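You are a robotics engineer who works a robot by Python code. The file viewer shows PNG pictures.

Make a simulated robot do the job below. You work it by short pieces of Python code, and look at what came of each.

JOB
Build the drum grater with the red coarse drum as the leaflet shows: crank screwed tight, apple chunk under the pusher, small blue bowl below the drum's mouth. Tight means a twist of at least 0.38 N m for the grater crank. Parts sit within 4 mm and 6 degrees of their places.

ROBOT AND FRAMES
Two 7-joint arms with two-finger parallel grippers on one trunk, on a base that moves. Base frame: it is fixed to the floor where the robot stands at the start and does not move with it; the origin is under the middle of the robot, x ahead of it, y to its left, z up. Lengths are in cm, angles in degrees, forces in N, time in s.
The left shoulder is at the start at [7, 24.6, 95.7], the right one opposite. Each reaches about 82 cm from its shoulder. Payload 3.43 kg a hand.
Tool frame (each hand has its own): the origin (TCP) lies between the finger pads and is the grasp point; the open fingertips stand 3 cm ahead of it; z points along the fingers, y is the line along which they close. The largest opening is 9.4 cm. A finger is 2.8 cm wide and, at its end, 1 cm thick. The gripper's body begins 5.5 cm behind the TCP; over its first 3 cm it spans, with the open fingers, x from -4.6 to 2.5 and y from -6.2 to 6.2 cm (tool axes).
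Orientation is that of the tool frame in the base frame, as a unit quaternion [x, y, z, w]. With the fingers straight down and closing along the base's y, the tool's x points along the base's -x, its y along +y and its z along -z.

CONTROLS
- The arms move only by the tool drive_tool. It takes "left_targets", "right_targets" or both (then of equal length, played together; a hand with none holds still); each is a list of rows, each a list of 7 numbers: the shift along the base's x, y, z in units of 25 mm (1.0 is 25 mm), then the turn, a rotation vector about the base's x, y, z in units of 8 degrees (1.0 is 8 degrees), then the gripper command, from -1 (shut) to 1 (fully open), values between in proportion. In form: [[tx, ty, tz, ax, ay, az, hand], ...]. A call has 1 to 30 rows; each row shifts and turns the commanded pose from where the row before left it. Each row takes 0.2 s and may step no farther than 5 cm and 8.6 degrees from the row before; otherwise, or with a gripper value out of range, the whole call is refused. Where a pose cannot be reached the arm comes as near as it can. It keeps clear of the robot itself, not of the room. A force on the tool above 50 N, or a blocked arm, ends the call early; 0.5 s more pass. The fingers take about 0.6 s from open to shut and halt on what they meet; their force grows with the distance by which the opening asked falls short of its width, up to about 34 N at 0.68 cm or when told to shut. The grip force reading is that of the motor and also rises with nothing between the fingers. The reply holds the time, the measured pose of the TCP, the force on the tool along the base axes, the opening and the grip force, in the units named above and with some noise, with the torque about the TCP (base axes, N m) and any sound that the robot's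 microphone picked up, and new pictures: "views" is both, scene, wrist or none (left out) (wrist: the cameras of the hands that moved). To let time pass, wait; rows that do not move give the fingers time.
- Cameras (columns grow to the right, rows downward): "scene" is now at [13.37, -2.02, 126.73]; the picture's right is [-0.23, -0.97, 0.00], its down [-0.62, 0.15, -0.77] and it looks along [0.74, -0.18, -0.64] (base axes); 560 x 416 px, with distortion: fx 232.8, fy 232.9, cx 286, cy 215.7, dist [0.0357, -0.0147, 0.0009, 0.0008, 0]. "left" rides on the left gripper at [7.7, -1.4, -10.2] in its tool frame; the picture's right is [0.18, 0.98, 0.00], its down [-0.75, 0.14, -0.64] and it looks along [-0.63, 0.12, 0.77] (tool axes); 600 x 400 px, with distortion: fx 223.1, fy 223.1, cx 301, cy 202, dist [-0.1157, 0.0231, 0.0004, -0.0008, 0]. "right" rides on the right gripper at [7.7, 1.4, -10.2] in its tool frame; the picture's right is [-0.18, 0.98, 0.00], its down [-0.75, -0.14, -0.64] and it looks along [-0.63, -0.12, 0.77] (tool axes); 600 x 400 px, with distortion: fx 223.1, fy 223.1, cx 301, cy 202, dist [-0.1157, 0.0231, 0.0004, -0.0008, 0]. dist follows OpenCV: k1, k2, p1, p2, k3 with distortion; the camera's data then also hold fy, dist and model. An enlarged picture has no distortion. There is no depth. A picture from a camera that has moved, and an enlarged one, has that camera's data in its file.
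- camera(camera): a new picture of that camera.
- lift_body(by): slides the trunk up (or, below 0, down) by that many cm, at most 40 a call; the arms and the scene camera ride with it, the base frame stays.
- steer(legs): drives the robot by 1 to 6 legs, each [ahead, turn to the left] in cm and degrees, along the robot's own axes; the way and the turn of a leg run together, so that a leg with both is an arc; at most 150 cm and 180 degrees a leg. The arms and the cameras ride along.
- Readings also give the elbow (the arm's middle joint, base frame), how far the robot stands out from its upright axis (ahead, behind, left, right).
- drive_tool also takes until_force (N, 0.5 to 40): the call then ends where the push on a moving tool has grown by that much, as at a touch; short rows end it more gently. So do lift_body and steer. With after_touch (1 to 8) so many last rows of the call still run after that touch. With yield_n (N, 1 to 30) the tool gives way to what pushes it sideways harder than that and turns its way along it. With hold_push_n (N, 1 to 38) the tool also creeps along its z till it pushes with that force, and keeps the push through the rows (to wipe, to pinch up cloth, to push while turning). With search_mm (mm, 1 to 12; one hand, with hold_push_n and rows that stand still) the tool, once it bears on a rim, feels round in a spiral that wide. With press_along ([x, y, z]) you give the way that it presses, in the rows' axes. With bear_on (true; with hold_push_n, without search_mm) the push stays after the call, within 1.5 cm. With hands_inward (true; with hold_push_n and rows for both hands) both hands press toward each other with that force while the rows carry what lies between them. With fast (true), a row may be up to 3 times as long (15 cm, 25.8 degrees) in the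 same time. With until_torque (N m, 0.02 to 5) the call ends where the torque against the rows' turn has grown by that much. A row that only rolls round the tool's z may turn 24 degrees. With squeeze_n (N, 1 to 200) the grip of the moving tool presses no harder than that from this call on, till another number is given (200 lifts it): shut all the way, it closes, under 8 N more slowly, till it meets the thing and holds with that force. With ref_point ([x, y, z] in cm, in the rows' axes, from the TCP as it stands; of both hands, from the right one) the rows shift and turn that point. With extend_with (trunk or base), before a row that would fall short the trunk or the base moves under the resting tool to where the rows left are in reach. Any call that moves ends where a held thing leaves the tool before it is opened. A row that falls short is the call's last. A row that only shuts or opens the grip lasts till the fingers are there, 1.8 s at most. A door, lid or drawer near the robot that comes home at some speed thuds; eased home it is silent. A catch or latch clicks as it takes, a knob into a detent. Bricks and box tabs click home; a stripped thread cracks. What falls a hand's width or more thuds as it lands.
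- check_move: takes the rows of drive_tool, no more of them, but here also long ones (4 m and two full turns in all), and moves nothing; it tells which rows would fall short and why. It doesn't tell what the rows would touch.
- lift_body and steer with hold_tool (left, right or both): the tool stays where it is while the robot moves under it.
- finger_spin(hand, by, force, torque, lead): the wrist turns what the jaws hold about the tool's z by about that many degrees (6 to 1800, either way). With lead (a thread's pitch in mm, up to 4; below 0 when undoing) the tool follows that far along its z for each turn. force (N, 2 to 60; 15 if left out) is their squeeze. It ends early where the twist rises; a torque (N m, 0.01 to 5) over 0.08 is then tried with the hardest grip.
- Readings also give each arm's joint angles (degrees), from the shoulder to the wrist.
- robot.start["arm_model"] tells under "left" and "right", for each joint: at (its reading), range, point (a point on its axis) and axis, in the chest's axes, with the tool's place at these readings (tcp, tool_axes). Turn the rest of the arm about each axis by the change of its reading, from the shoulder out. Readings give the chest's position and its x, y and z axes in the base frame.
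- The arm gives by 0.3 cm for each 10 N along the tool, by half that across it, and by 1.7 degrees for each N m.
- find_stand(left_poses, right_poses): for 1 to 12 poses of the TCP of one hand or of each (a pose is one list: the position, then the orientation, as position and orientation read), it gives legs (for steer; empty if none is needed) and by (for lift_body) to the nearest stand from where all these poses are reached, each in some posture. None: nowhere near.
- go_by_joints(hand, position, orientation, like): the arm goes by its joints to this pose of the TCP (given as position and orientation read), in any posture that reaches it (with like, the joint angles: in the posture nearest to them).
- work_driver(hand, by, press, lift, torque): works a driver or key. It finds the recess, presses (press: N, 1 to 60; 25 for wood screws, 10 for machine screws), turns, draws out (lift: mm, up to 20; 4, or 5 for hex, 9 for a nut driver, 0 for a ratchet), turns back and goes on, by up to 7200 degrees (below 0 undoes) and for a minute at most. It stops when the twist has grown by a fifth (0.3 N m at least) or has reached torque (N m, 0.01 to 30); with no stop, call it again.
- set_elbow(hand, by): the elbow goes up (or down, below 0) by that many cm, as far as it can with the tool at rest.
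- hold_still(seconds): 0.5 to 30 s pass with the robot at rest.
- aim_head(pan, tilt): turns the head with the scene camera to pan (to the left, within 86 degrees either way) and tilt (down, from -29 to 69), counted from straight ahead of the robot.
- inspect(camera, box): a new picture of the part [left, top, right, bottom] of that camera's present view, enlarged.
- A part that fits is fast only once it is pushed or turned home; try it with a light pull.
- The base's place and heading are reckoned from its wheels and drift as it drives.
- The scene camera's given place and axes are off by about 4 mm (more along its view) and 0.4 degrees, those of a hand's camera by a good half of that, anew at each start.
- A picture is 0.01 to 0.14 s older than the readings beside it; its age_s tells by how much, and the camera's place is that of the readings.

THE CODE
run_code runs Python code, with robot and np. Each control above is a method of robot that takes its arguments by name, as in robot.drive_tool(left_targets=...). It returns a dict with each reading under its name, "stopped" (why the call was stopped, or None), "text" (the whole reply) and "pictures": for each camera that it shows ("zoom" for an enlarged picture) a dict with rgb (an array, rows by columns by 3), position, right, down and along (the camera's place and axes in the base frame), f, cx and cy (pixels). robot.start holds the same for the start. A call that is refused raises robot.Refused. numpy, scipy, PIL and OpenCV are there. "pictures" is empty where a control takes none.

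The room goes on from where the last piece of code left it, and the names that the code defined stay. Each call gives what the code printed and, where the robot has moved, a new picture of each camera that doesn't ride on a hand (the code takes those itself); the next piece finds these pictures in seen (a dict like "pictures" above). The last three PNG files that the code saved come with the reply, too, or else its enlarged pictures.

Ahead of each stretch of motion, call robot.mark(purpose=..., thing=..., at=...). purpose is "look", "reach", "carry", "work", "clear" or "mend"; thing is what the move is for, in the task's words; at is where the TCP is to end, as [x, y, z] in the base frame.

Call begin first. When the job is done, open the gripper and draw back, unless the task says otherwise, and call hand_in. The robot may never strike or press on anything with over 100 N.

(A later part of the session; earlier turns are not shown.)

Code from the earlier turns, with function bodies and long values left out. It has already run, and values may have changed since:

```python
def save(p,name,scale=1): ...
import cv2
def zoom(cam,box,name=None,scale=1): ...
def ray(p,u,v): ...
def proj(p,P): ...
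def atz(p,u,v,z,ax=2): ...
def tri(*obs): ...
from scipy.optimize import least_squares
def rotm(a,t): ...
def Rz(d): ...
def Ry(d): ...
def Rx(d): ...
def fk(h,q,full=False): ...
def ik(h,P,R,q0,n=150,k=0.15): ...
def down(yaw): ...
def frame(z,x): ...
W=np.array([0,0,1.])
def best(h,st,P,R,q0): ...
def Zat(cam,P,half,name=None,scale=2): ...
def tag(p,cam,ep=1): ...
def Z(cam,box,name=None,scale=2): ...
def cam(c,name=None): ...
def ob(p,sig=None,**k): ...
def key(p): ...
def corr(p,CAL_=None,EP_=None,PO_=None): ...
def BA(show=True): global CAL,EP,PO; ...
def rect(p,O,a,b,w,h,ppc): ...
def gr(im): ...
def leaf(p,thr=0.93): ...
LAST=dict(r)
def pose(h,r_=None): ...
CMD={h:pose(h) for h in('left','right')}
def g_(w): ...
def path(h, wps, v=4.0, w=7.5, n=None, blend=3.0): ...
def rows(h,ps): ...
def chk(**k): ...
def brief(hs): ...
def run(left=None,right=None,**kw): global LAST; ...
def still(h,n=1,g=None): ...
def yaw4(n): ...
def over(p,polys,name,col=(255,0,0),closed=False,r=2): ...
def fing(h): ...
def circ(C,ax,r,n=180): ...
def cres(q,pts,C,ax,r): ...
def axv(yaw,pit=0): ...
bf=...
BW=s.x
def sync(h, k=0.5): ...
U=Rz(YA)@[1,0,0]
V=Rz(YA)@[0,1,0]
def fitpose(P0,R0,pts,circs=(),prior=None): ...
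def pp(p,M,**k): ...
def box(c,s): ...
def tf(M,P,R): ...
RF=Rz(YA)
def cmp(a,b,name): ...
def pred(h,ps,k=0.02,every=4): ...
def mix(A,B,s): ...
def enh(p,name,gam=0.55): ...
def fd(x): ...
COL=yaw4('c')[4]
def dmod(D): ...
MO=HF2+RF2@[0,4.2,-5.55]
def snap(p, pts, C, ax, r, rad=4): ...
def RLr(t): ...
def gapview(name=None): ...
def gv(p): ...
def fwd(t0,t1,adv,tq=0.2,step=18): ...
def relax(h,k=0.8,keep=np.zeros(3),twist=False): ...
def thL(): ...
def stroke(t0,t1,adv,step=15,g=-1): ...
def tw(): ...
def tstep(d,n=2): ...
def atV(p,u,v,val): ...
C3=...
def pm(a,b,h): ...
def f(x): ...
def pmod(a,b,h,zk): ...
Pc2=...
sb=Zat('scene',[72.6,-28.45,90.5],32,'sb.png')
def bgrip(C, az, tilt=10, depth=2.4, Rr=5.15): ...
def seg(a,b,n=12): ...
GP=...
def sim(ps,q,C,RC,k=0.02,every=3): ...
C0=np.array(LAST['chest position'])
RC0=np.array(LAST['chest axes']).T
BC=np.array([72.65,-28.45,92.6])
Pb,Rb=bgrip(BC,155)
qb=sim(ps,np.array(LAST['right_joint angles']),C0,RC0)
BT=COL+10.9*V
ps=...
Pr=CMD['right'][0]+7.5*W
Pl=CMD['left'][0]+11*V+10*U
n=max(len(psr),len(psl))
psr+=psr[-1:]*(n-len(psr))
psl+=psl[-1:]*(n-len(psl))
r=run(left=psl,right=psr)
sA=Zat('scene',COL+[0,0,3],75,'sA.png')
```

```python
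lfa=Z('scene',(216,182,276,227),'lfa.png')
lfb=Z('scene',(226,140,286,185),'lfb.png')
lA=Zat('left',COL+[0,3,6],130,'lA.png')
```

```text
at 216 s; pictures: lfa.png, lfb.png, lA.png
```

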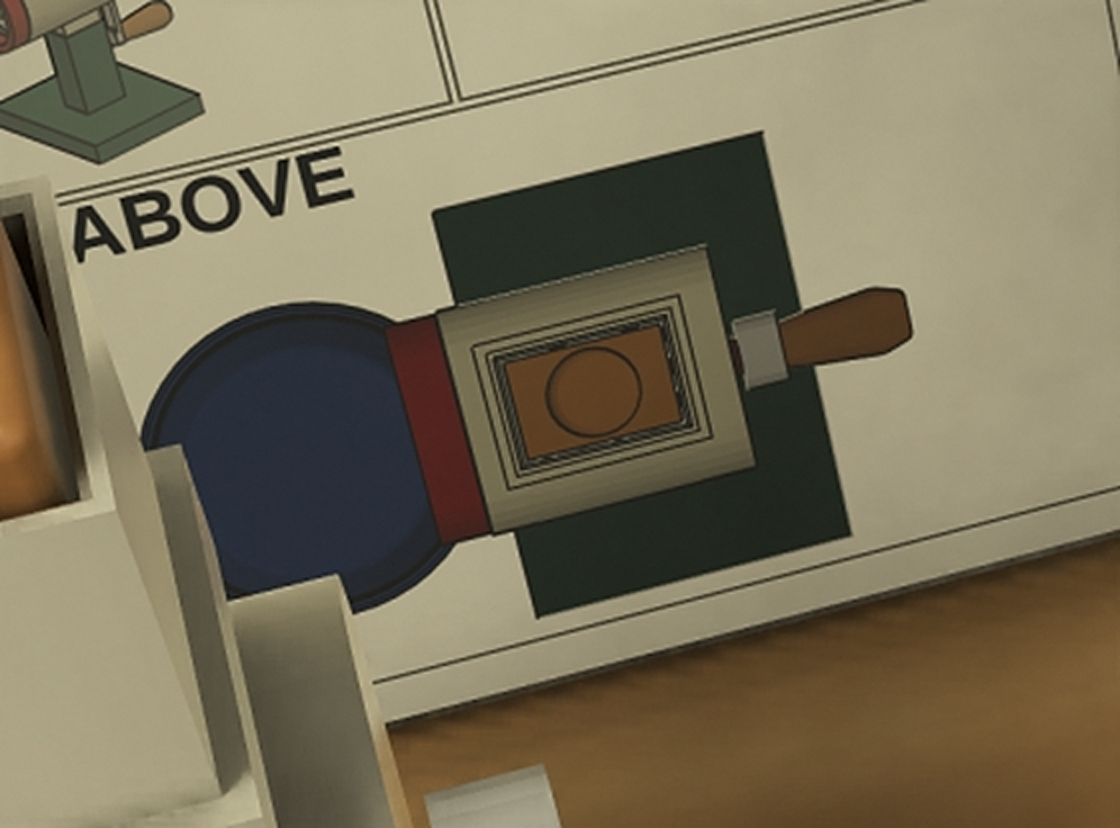

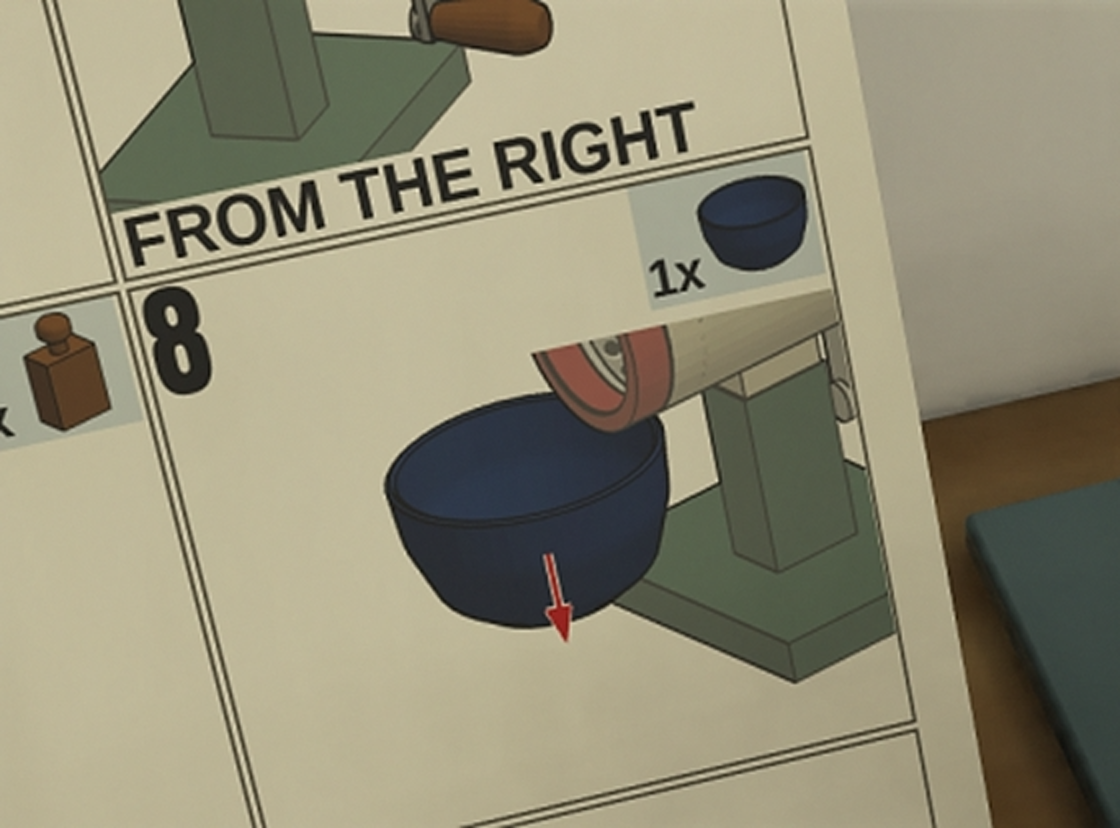

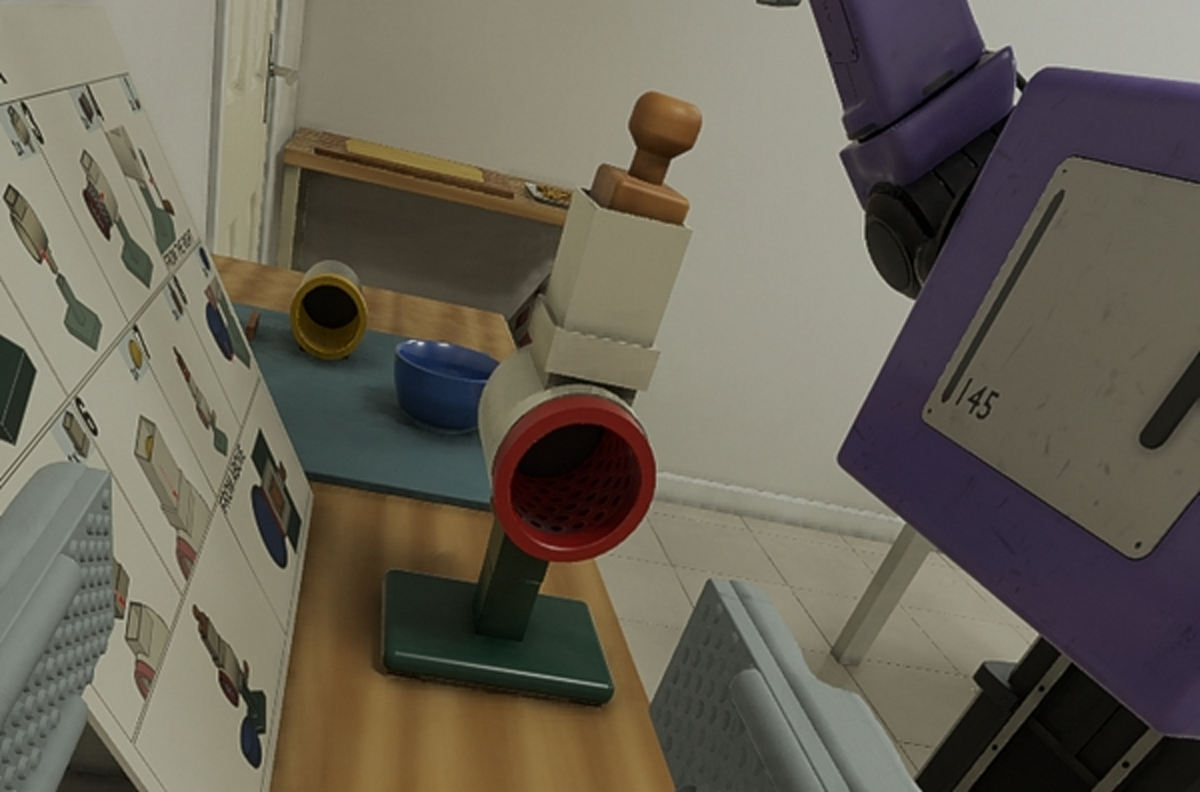

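```python
Hh=cv2.getPerspectiveTransform(np.float32([(432,212),(762,131),(851,535),(538,618)]),np.float32([(7.1,5.3),(7.1,-5.3),(-7.1,-5.3),(-7.1,5.3)]))
T_=lambda a: cv2.perspectiveTransform(np.float32([a]),Hh)[0]
o=T_([(141,440),(165,380),(220,328),(310,302),(390,323),(456,543),(410,589),(355,613)])
s=least_squares(lambda x:np.linalg.norm(o-x[:2],axis=1)-x[2],[0,11,5.3]);print('bowl',s.x,s.fun.round(2))
print('ring',T_([(386,325),(442,544)]),'housing',T_([(436,312),(494,535),(706,245),(755,466)]),'knob',T_([(594,393)]))
print('real ring face V',(MO-COL)@V+1.62,'mouth',(MO-COL)@V,'chute',(C3-COL)@V)
lb=Zat('left',[72.6,-28.45,90],25,'lb.png')
```

```text
bowl [ 0.01 10.92  5.31] [-0.02 -0.01  0.02  0.06 -0.07  0.01  0.02 -0.01]
ring [[ 3.89  7.56]
 [-3.73  7.66]] housing [[ 3.91  5.96]
 [-3.89  5.99]
 [ 3.89 -2.77]
 [-3.86 -2.71]] knob [[-0.02  1.79]]
real ring face V 7.70722540077496 mouth 6.08722540077496 chute 1.8061331227662436
at 216 s; pictures: lb.png
```

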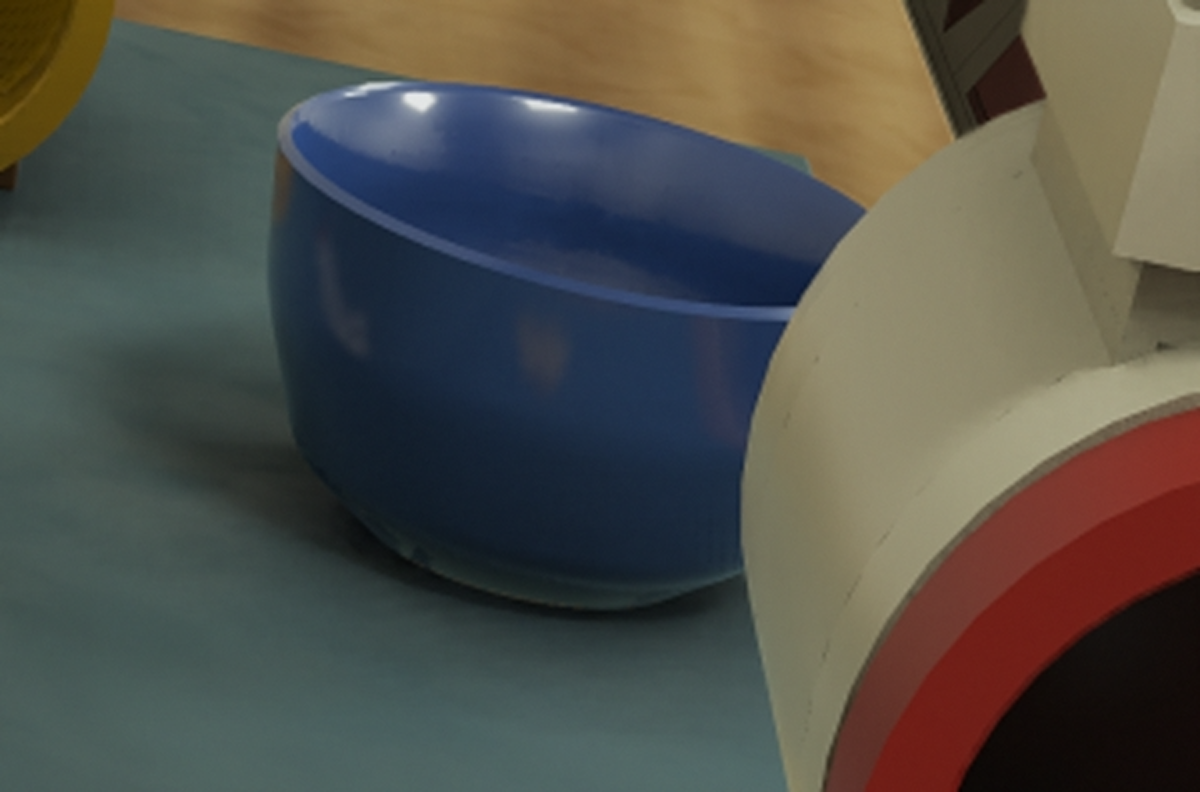

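```python
rimobs=[(sb,[(550,77),(420,103),(325,170),(278,280),(305,395),(400,510),(530,582),(690,610),(830,588),(925,520),(965,400),(930,280),(835,172),(700,104)]),
(lb,[(277,135),(310,98),(400,81),(560,96),(720,141),(850,202),(310,182),(420,243),(560,291),(700,316),(780,321)])]+bf
s=least_squares(lambda x:np.concatenate([cres(corr(p),t,x[:3],W,x[3]) for p,t in rimobs]),[72.6,-28.45,92.6,5.3],loss='soft_l1');print(s.x,np.abs(s.fun).mean());BW=s.x.copy()
q=corr(lb)
for uv in ((277,140),(272,200),(268,270),(278,360),(296,445),(340,505)):
    o,d=ray(q,*uv);t=((BW[:2]-o[:2])@d[:2])/(d[:2]@d[:2]);X=o+t*d;print(uv,'r %.2f depth %.2f'%(np.linalg.norm(X[:2]-BW[:2]),BW[2]-X[2]))
LAST=robot.steer(legs=[[-15,0]]);print(LAST['text'])
for h in('left','right'):CMD[h]=pose(h)
sB=Zat('scene',COL+[0,0,3],65,'sB.png')
```

```text
[ 72.83 -28.57  92.33   5.33] 0.6771439787644064
(277, 140) r 5.36 depth 0.20
(272, 200) r 5.28 depth 1.12
(268, 270) r 5.14 depth 2.21
(278, 360) r 4.72 depth 3.59
(296, 445) r 4.17 depth 4.89
(340, 505) r 3.25 depth 5.72
time: 217.9
left_position: [60.1, 44.88, 108.11]
left_orientation: [0.519, -0.48, 0.519, 0.48]
left_contact_force: [-0.2, 0.2, -0.9]
left_wrist_torque: [-0.02, -0.03, 0.01]
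left_opening: 9.36
left_grasp_force: 0.2
left_joint angles: [116.2, 46.0, 22.4, 54.1, 91.5, -139.1, 118.9]
left_elbow: [30.91, 48.9, 119.4]
right_position: [52.94, 7.42, 121.52]
right_orientation: [0.732, -0.682, 0.0, -0.002]
right_contact_force: [-0.5, -0.3, 0.8]
right_wrist_torque: [-0.03, -0.04, -0.02]
right_opening: 5.5
right_grasp_force: 0.1
right_joint angles: [133.5, 17.1, 85.7, 85.6, -4.3, -126.4, 33.3]
right_elbow: [47.03, -24.25, 131.71]
trunk travel left (down, up): [-70.5, 13.5]
robot x, y, heading: [13.16, -0.39, 11.6]
stands out: [63.0, 27.2, 59.2, 36.7]
chest position: [13.19, -0.22, 112.48]
chest axes: [[0.9798, 0.2001, 0.0015], [-0.2001, 0.9798, -0.0002], [-0.0015, -0.0001, 1.0]]
head pan, tilt: [-25.0, 53.9]
at 218 s; pictures: scene, sB.png
```

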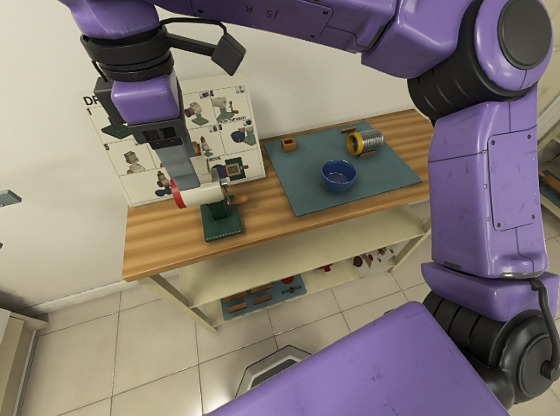

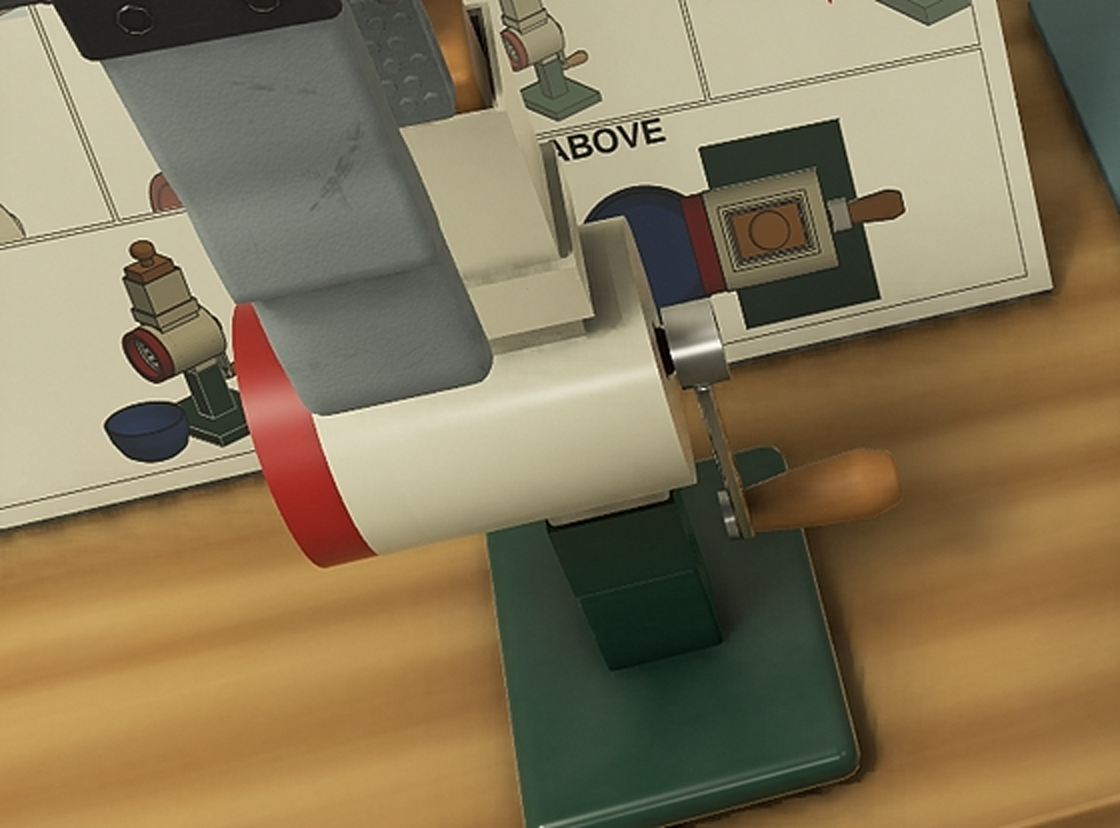

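```python
sb2=Zat('scene',[72.6,-28.45,90.5],32)
lB=Zat('left',COL+[0,3,4],110)
for a,b,z in (((596,619),(611,671),88.2),((705,589),(722,642),88.2),((998,191),(1053,288),86.6),((611,361),(594,317),104.3)):
    A=atz(corr(sA),*a,z);B=atz(corr(sB),*b,z);print(A,B-A)
over(sb2,[circ(BW[:3],W,BW[3])],'o1.png')
GM=[circ(MO+1.62*V,V,3.82)]+tf(box(np.array([0,0,-2.35]),(4.32,6.04,4.7)),Pc2,RF)+tf(box(np.array([0,0,-7.92]),(14.2,10.6,1.7)),COL,RF)
over(lB,GM,'o2.png');over(lA,GM,'o3.png')
```

```text
[66.29 10.46 88.2 ] [-0.17  0.04  0.  ]
[66.5   6.79 88.2 ] [-0.04  0.08  0.  ]
[81.77 -7.03 86.6 ] [-0.05  0.08  0.  ]
[ 65.53   7.04 104.3 ] [-0.07  0.02  0.  ]
at 218 s; pictures: o1.png, o2.png, o3.png
```

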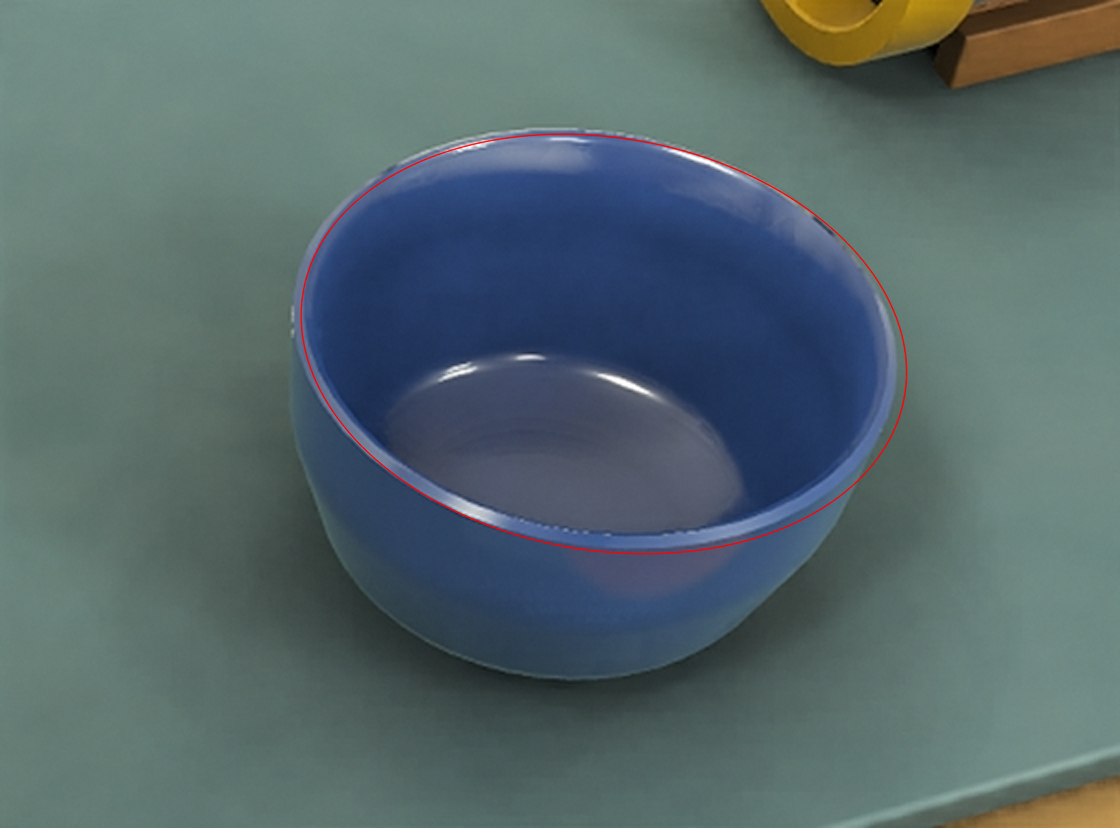

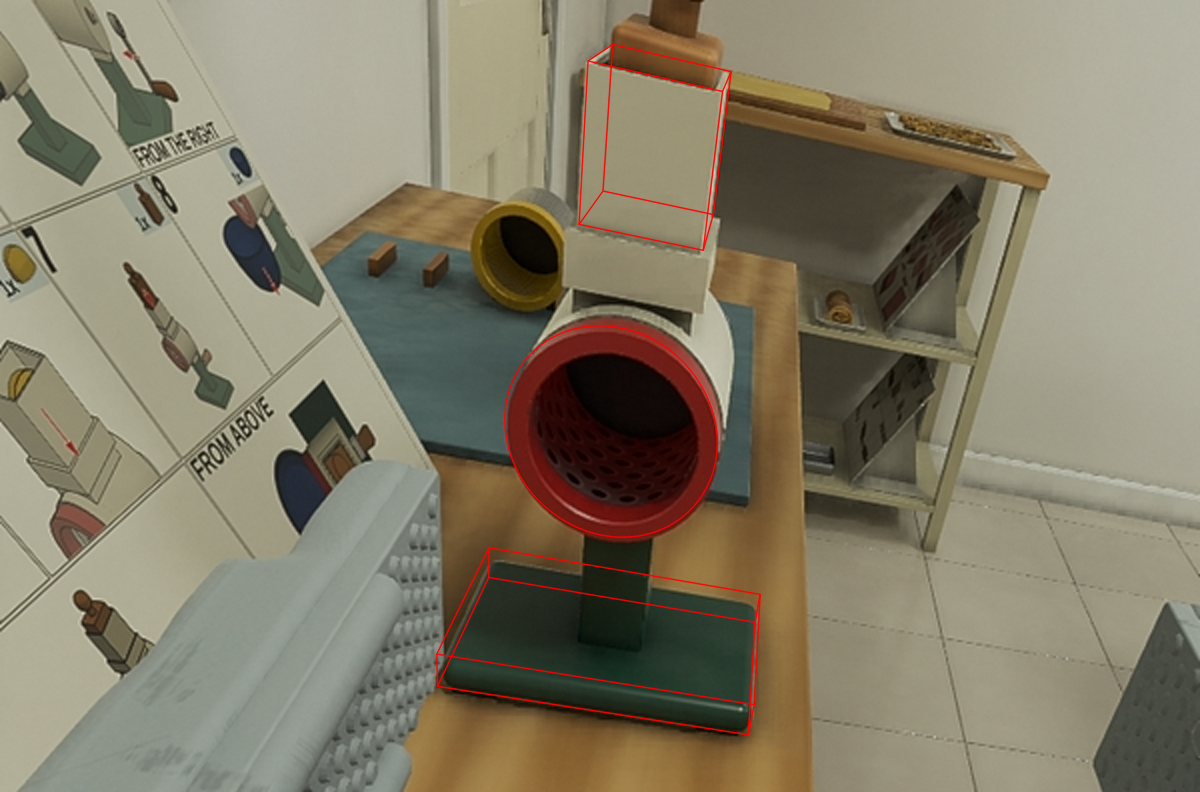

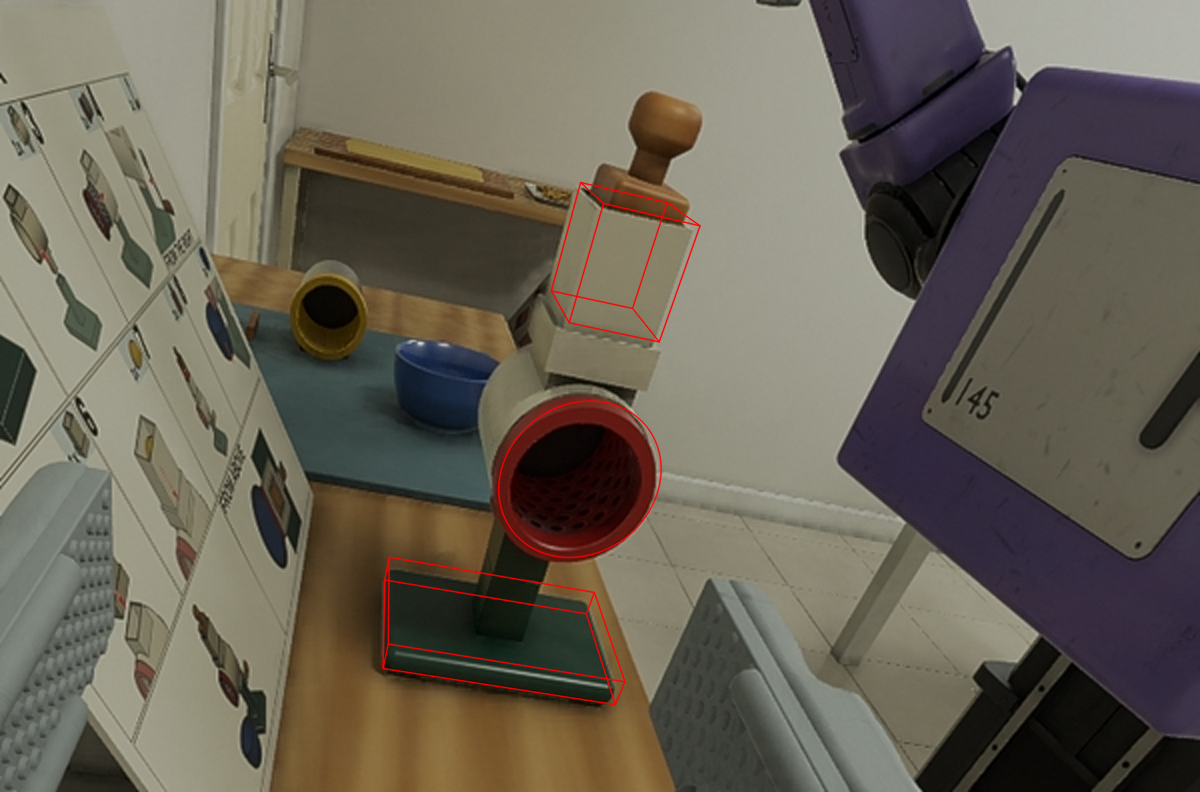

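```python
C0=np.array(LAST['chest position']);RC0=np.array(LAST['chest axes']).T
BC=np.array([72.85,-28.42,92.42]);Pb,Rb=bgrip(BC,165,tilt=8,depth=2.7,Rr=5.08)
ps=path('right',[([62,-20,111],Rb,g_(4)),(Pb-5.5*Rb[:,2],Rb,g_(4))],v=4.2)
chk(right=ps+[(Pb,Rb,g_(4))]);qb=sim(ps+[(Pb,Rb,0)],np.array(LAST['right_joint angles']),C0,RC0)
BT=COL+10.97*V+[-0.05,0.05,0];BT[2]=92.0
for az in (140,155,170):
    print('az',az)
    sv=CMD['right'];CMD['right']=(Pb+2.7*W,Rb)
    G=lambda C,a=az:bgrip(C,a,8,2.7,5.08)
    Pt,Rt=G(BT)
    p2=path('right',[(G([59,-2,95.0])[0],Rt,None),(G([58.5,19,95.0])[0],Rt,None),(Pt+2*W+1.0*V,Rt,None),(Pt,Rt,None)]);CMD['right']=sv
    sim(p2,qb,C0,RC0,every=4)
```

```text
every row is in reach
2 [ 55.41  -0.07 118.65] [ 134.   32.   82.   99.  -11. -123.   33.] 0.0 el [ 46. -32. 130.] fore 27.7 cam 25.8 body 12.6
5 [ 59.13 -11.3  114.34] [ 133.   53.   76.  111.  -21. -124.   31.] 0.0 el [ 44. -41. 126.] fore 28.8 cam 30.3 body 16.4
8 [ 62.95 -21.26 108.63] [ 128.   70.   73.  115.  -35. -123.   24.] 0.0 el [ 40. -46. 120.] fore 31.8 cam 36.3 body 23.3
11 [ 66.69 -26.27  99.35] [ 116.   76.   71.  113.  -54. -109.    7.] 0.0 el [ 39. -48. 116.] fore 33.1 cam 39.4 body 26.1
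13 [ 67.9  -27.09  92.75] [109.  76.  68. 111. -65. -97.   0.] 0.0 el [ 40. -48. 115.] fore 33.1 cam 39.4 body 26.6
az 140
3 [ 63.02 -16.3   95.4 ] [ 114.   64.   67.  120.  -59. -101.   32.] 0.0 el [ 44. -44. 118.] fore 22.7 cam 29.0 body 15.9
7 [56.52 -1.9  95.34] [116.  36.  67. 119. -53. -95.  66.] 0.0 el [ 51. -33. 122.] fore 13.3 cam 19.7 body 6.1
11 [54.78 13.58 95.33] [112.   5.  71.  93. -45. -94.  73.] 0.0 el [ 52. -17. 123.] fore 12.3 cam 17.4 body 3.2
15 [61.28 23.52 94.36] [ 102.  -18.   72.   50.  -43. -103.   59.] 0.0 el [ 48.  -6. 117.] fore 8.7 cam 10.9 body 2.7
17 [63.22 22.98 92.33] [  98.  -18.   72.   46.  -46. -101.   55.] 0.0 el [ 49.  -6. 115.] fore 6.9 cam 8.5 body 2.1
az 155
3 [ 62.69 -16.6   95.4 ] [ 113.   65.   67.  121.  -59. -100.   26.] 0.0 el [ 44. -45. 117.] fore 23.4 cam 29.7 body 16.9
7 [55.74 -2.62 95.34] [115.  39.  69. 122. -55. -95.  54.] 0.0 el [ 50. -34. 122.] fore 14.9 cam 20.8 body 6.4
11 [54.06 12.67 95.33] [112.   8.  73.  98. -49. -93.  60.] 0.0 el [ 52. -19. 122.] fore 13.4 cam 17.0 body 4.0
15 [60.59 22.39 94.35] [103. -12.  74.  60. -47. -99.  47.] 0.0 el [ 50.  -9. 118.] fore 8.6 cam 9.8 body 2.0
17 [62.5  21.85 92.33] [100. -12.  73.  56. -49. -98.  43.] 0.0 el [ 50.  -9. 116.] fore 6.8 cam 7.4 body 1.6
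az 170
3 [ 62.44 -16.93  95.4 ] [ 113.   67.   68.  122.  -60. -100.   20.] 0.0 el [ 43. -45. 117.] fore 24.0 cam 30.4 body 17.7
7 [55.19 -3.37 95.34] [114.  42.  70. 125. -57. -94.  41.] 0.0 el [ 50. -36. 121.] fore 16.3 cam 21.5 body 6.7
11 [53.65 11.69 95.33] [111.  12.  74. 103. -52. -92.  47.] 0.0 el [ 52. -20. 122.] fore 14.1 cam 15.9 body 5.1
15 [60.24 21.12 94.33] [103.  -7.  75.  68. -50. -96.  34.] 0.0 el [ 51. -11. 118.] fore 8.5 cam 8.8 body 1.5
17 [62.09 20.58 92.33] [100.  -7.  74.  65. -53. -95.  30.] 0.0 el [ 51. -11. 117.] fore 6.6 cam 6.5 body 0.9
at 218 s; pictures: scene
```

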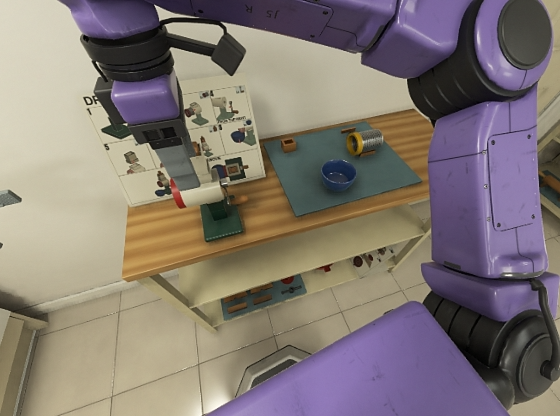

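```python
AZ0=155
Pb,Rb=bgrip(BC,AZ0,tilt=8,depth=2.7,Rr=5.08)
ps=path('right',[([62,-19,111],mix(CMD['right'][1],Rb,0.85),g_(4)),(Pb-4.5*Rb[:,2],Rb,g_(3.2))],v=4.2)
chk(right=ps)
robot.mark(purpose='reach',thing='small blue bowl',at=[float(x) for x in Pb])
run(right=ps)
rb1=Zat('right',BC,120,'rb1.png')
over(rb1,[circ(BC,W,5.33)],'o1.png')
sb3=Zat('scene',BC+[-3,0,10],90,'sb3.png')
lb3=Zat('left',BC+[-12,0,15],90,'lb3.png')
```

```text
every row is in reach
t 221.8 stopped: None ["right joints allow a turn about the tool's z of: [160.0, -190.0]"]
  right [ 68.09 -25.75  97.12] err [ 0.45  0.24 -0.08] [0.14 0.16 0.12] F [0.4, 0.0, -0.3] T [0.02, 0.0, 0.0] open 3.31 0.2 q [ 113.   74.   69.  110.  -57. -106.   16.] el [40.68, -47.31, 116.19]
at 222 s; pictures: scene, o1.png, sb3.png, lb3.png
```

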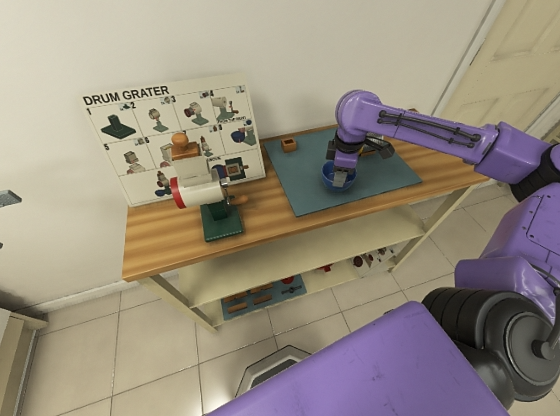

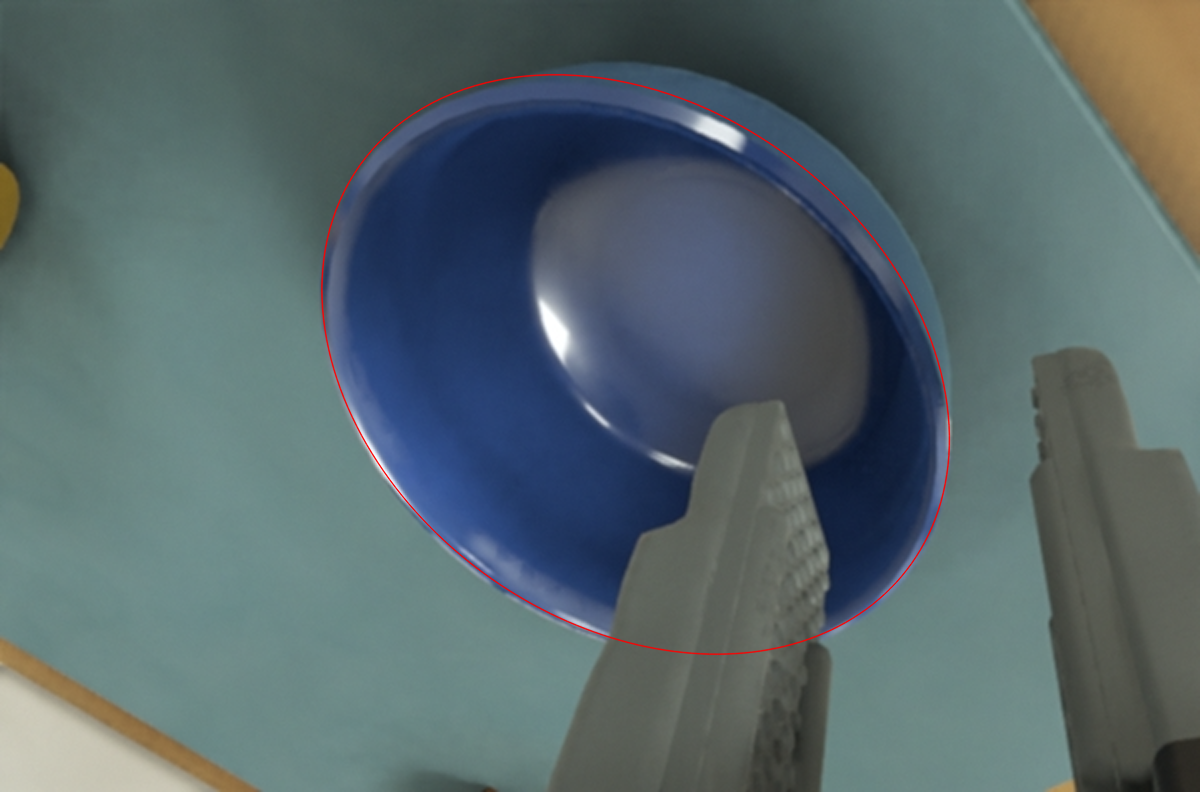

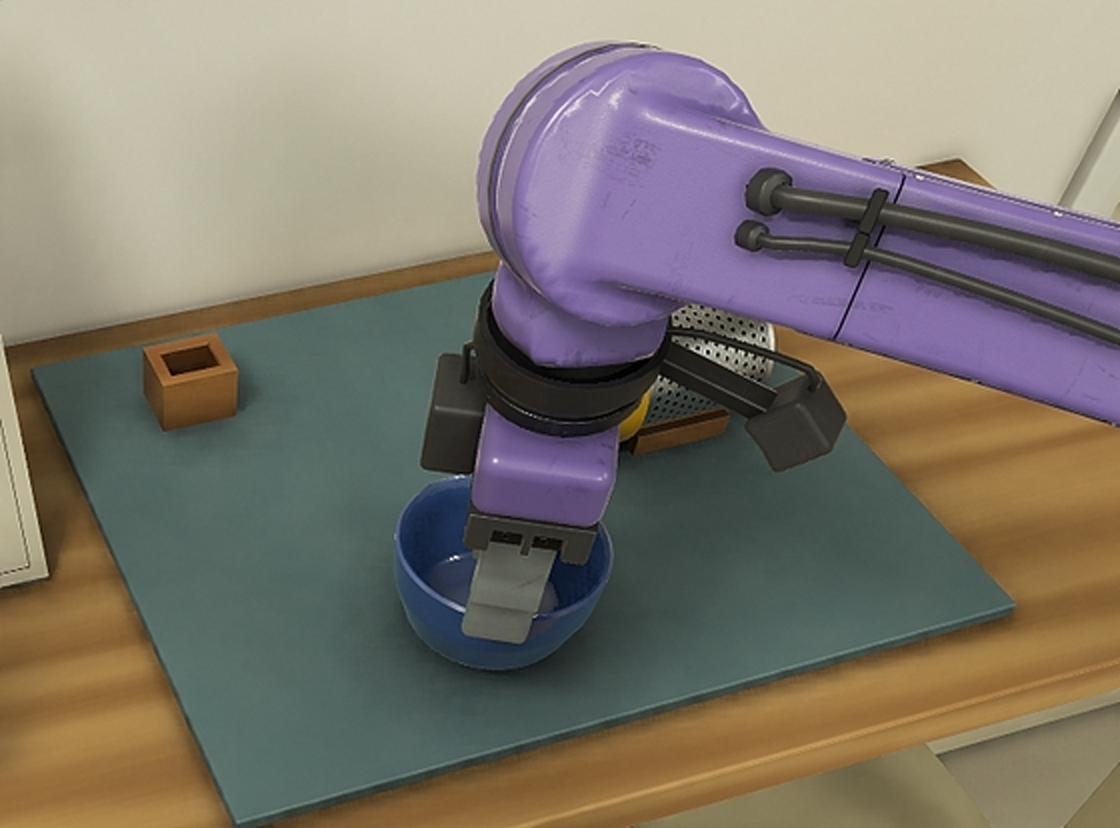

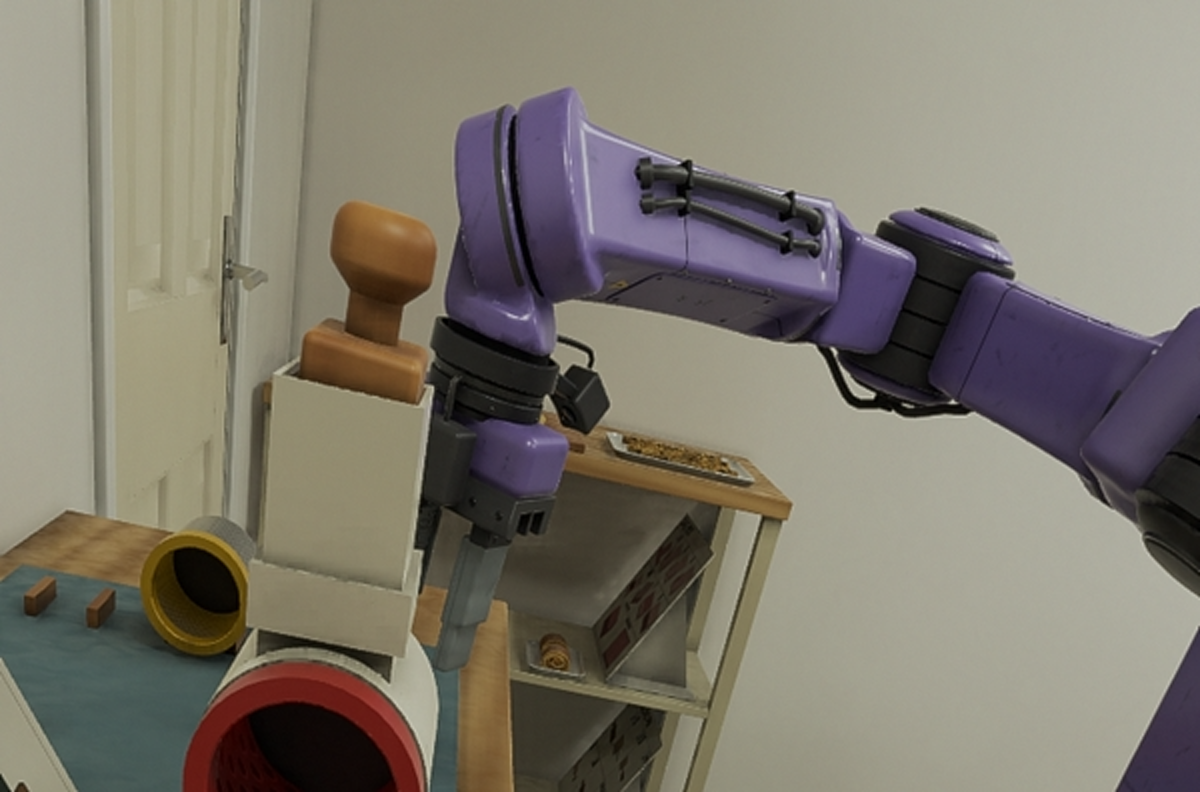

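```python
sync('right',0.9)
BC=BC+[0.0,0.06,0]
Pb,Rb=bgrip(BC,AZ0,tilt=8,depth=2.7,Rr=5.08)
run(right=path('right',[(Pb,Rb,g_(2.2))],v=1.5))
run(right=still('right',2,-1.0),squeeze_n=28)
bx=(60,20,400,247)
rb2=Z('right',bx,'rb2.png')
over(rb2,[circ(BC,W,5.33)],'o1.png')
sb4=Zat('scene',BC+[0,0,0],35);over(sb4,[circ(BC,W,5.33)],'o2.png')
```

```text
t 223.2 stopped: None ["right joints allow a turn about the tool's z of: [160.0, -180.0]"]
  right [ 67.92 -26.18  92.71] err [-0.28  0.01 -0.04] [-0.24 -0.09  0.01] F [0.0, -0.7, 0.7] T [0.02, 0.01, 0.03] open 2.23 0.1 q [107.  74.  70. 111. -65. -99.  14.] el [40.87, -47.36, 114.54]
t 224.4 stopped: None ["right joints allow a turn about the tool's z of: [160.0, -180.0]"]
  right [ 67.94 -26.16  92.7 ] err [-0.26  0.03 -0.05] [-0.05  0.03  0.02] F [-0.8, 0.0, 0.9] T [0.0, 0.09, -0.03] open 0.79 26.6 q [107.  74.  70. 111. -64. -99.  14.] el [40.63, -47.32, 114.65]
at 224 s; pictures: scene, rb2.png, o1.png, o2.png
```

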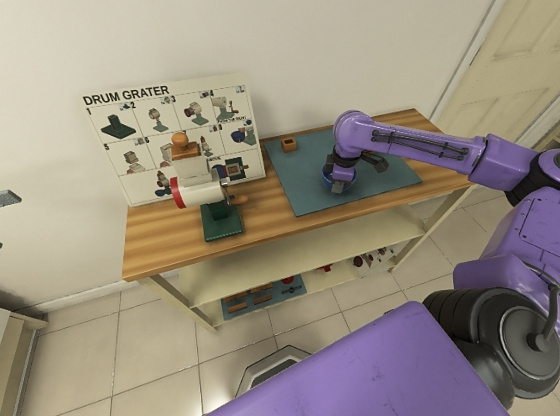

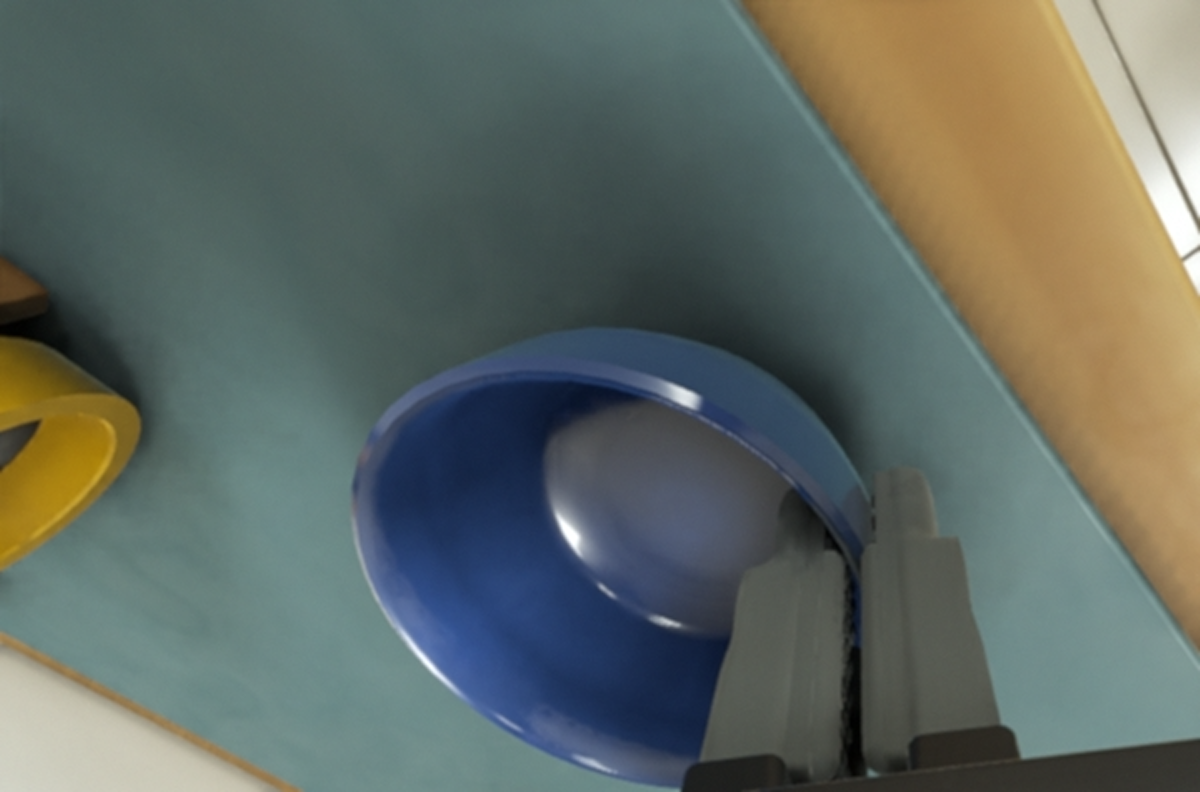

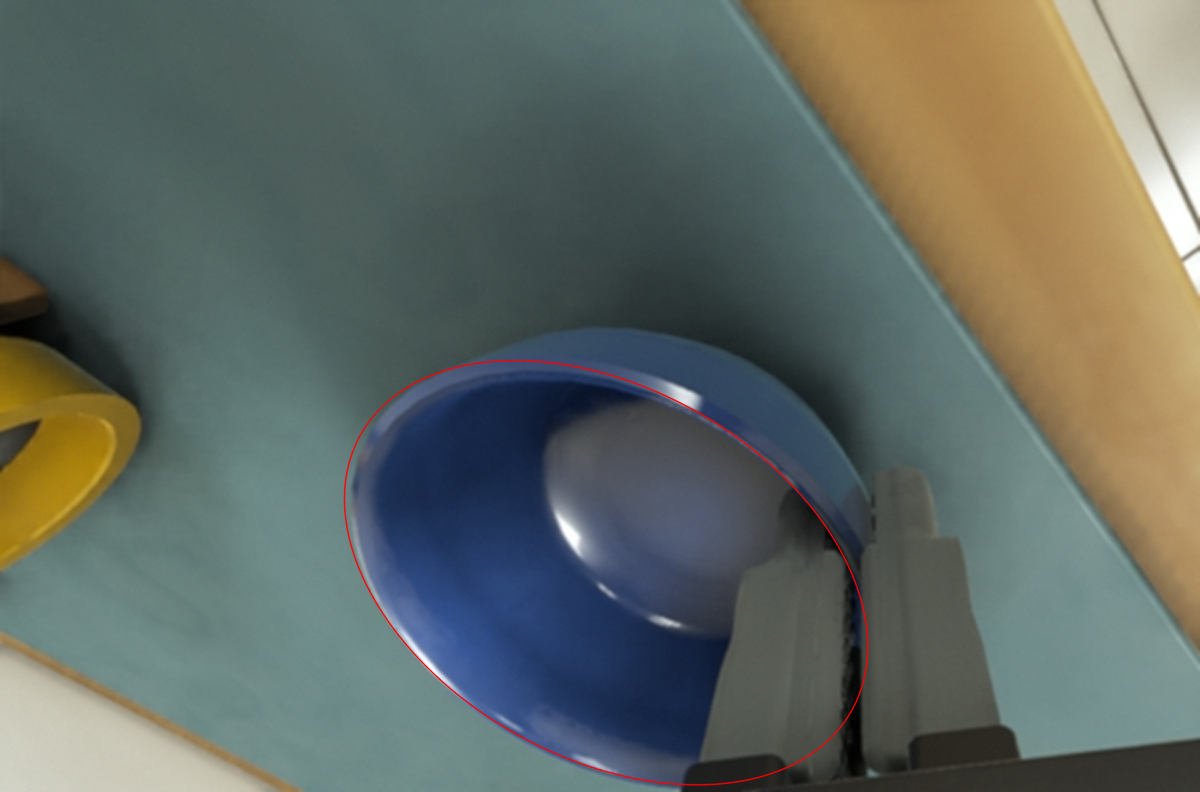

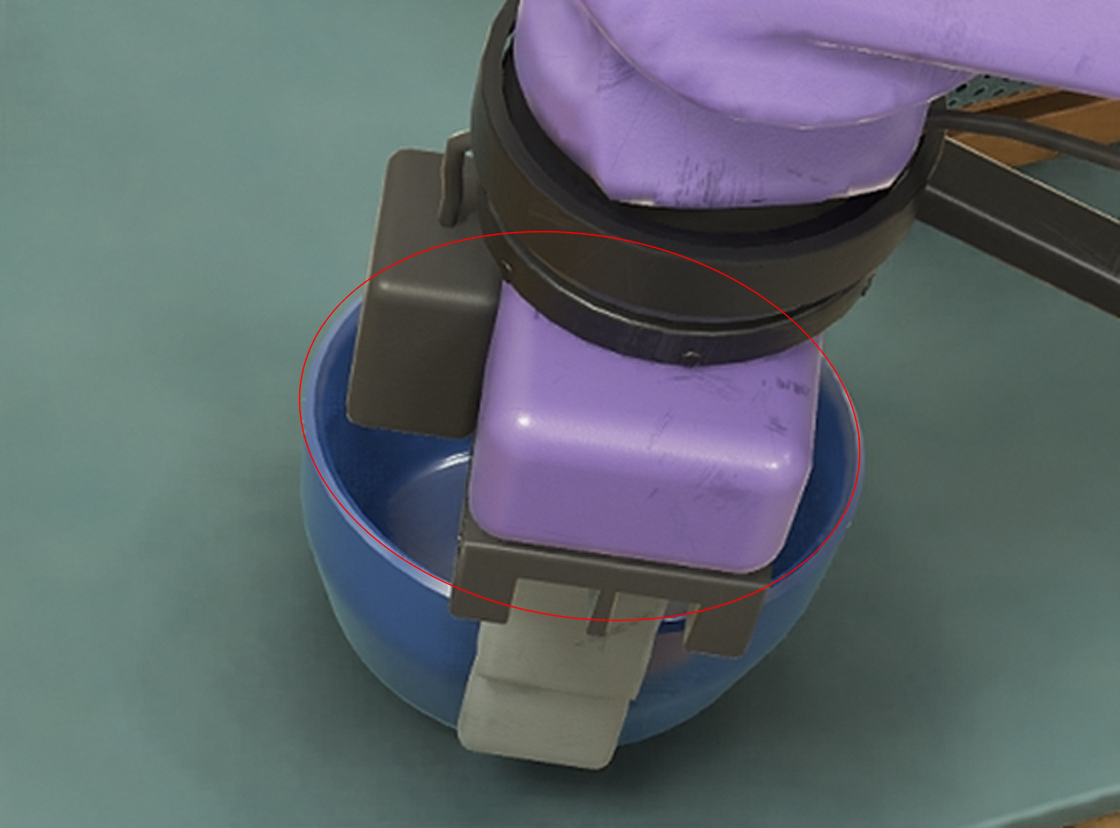

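```python
PG,RG=pose('right')
Pt,Rt=bgrip(BT,145,8,2.7,5.08)
robot.mark(purpose='carry',thing='small blue bowl',at=[float(x) for x in Pt])
r=run(right=path('right',[(CMD['right'][0]+[-0.3,0.8,2.6],None,None)],v=1.0))
rb3=Z('right',bx,'rb3.png');cmp(rb2,rb3,'c.png')
sb5=Zat('scene',BC+[0,0,2],35,'sb5.png')
```

```text
t 225.8 stopped: None ["right joints allow a turn about the tool's z of: [160.0, -190.0]"]
  right [ 67.77 -25.38  95.48] err [-0.13  0.01  0.13] [-0.05  0.03  0.02] F [-0.7, 0.3, -2.1] T [0.01, 0.08, -0.01] open 0.79 27.0 q [ 110.   73.   70.  111.  -60. -103.   16.] el [40.91, -47.41, 115.49]
at 226 s; pictures: scene, rb3.png, c.png, sb5.png
```

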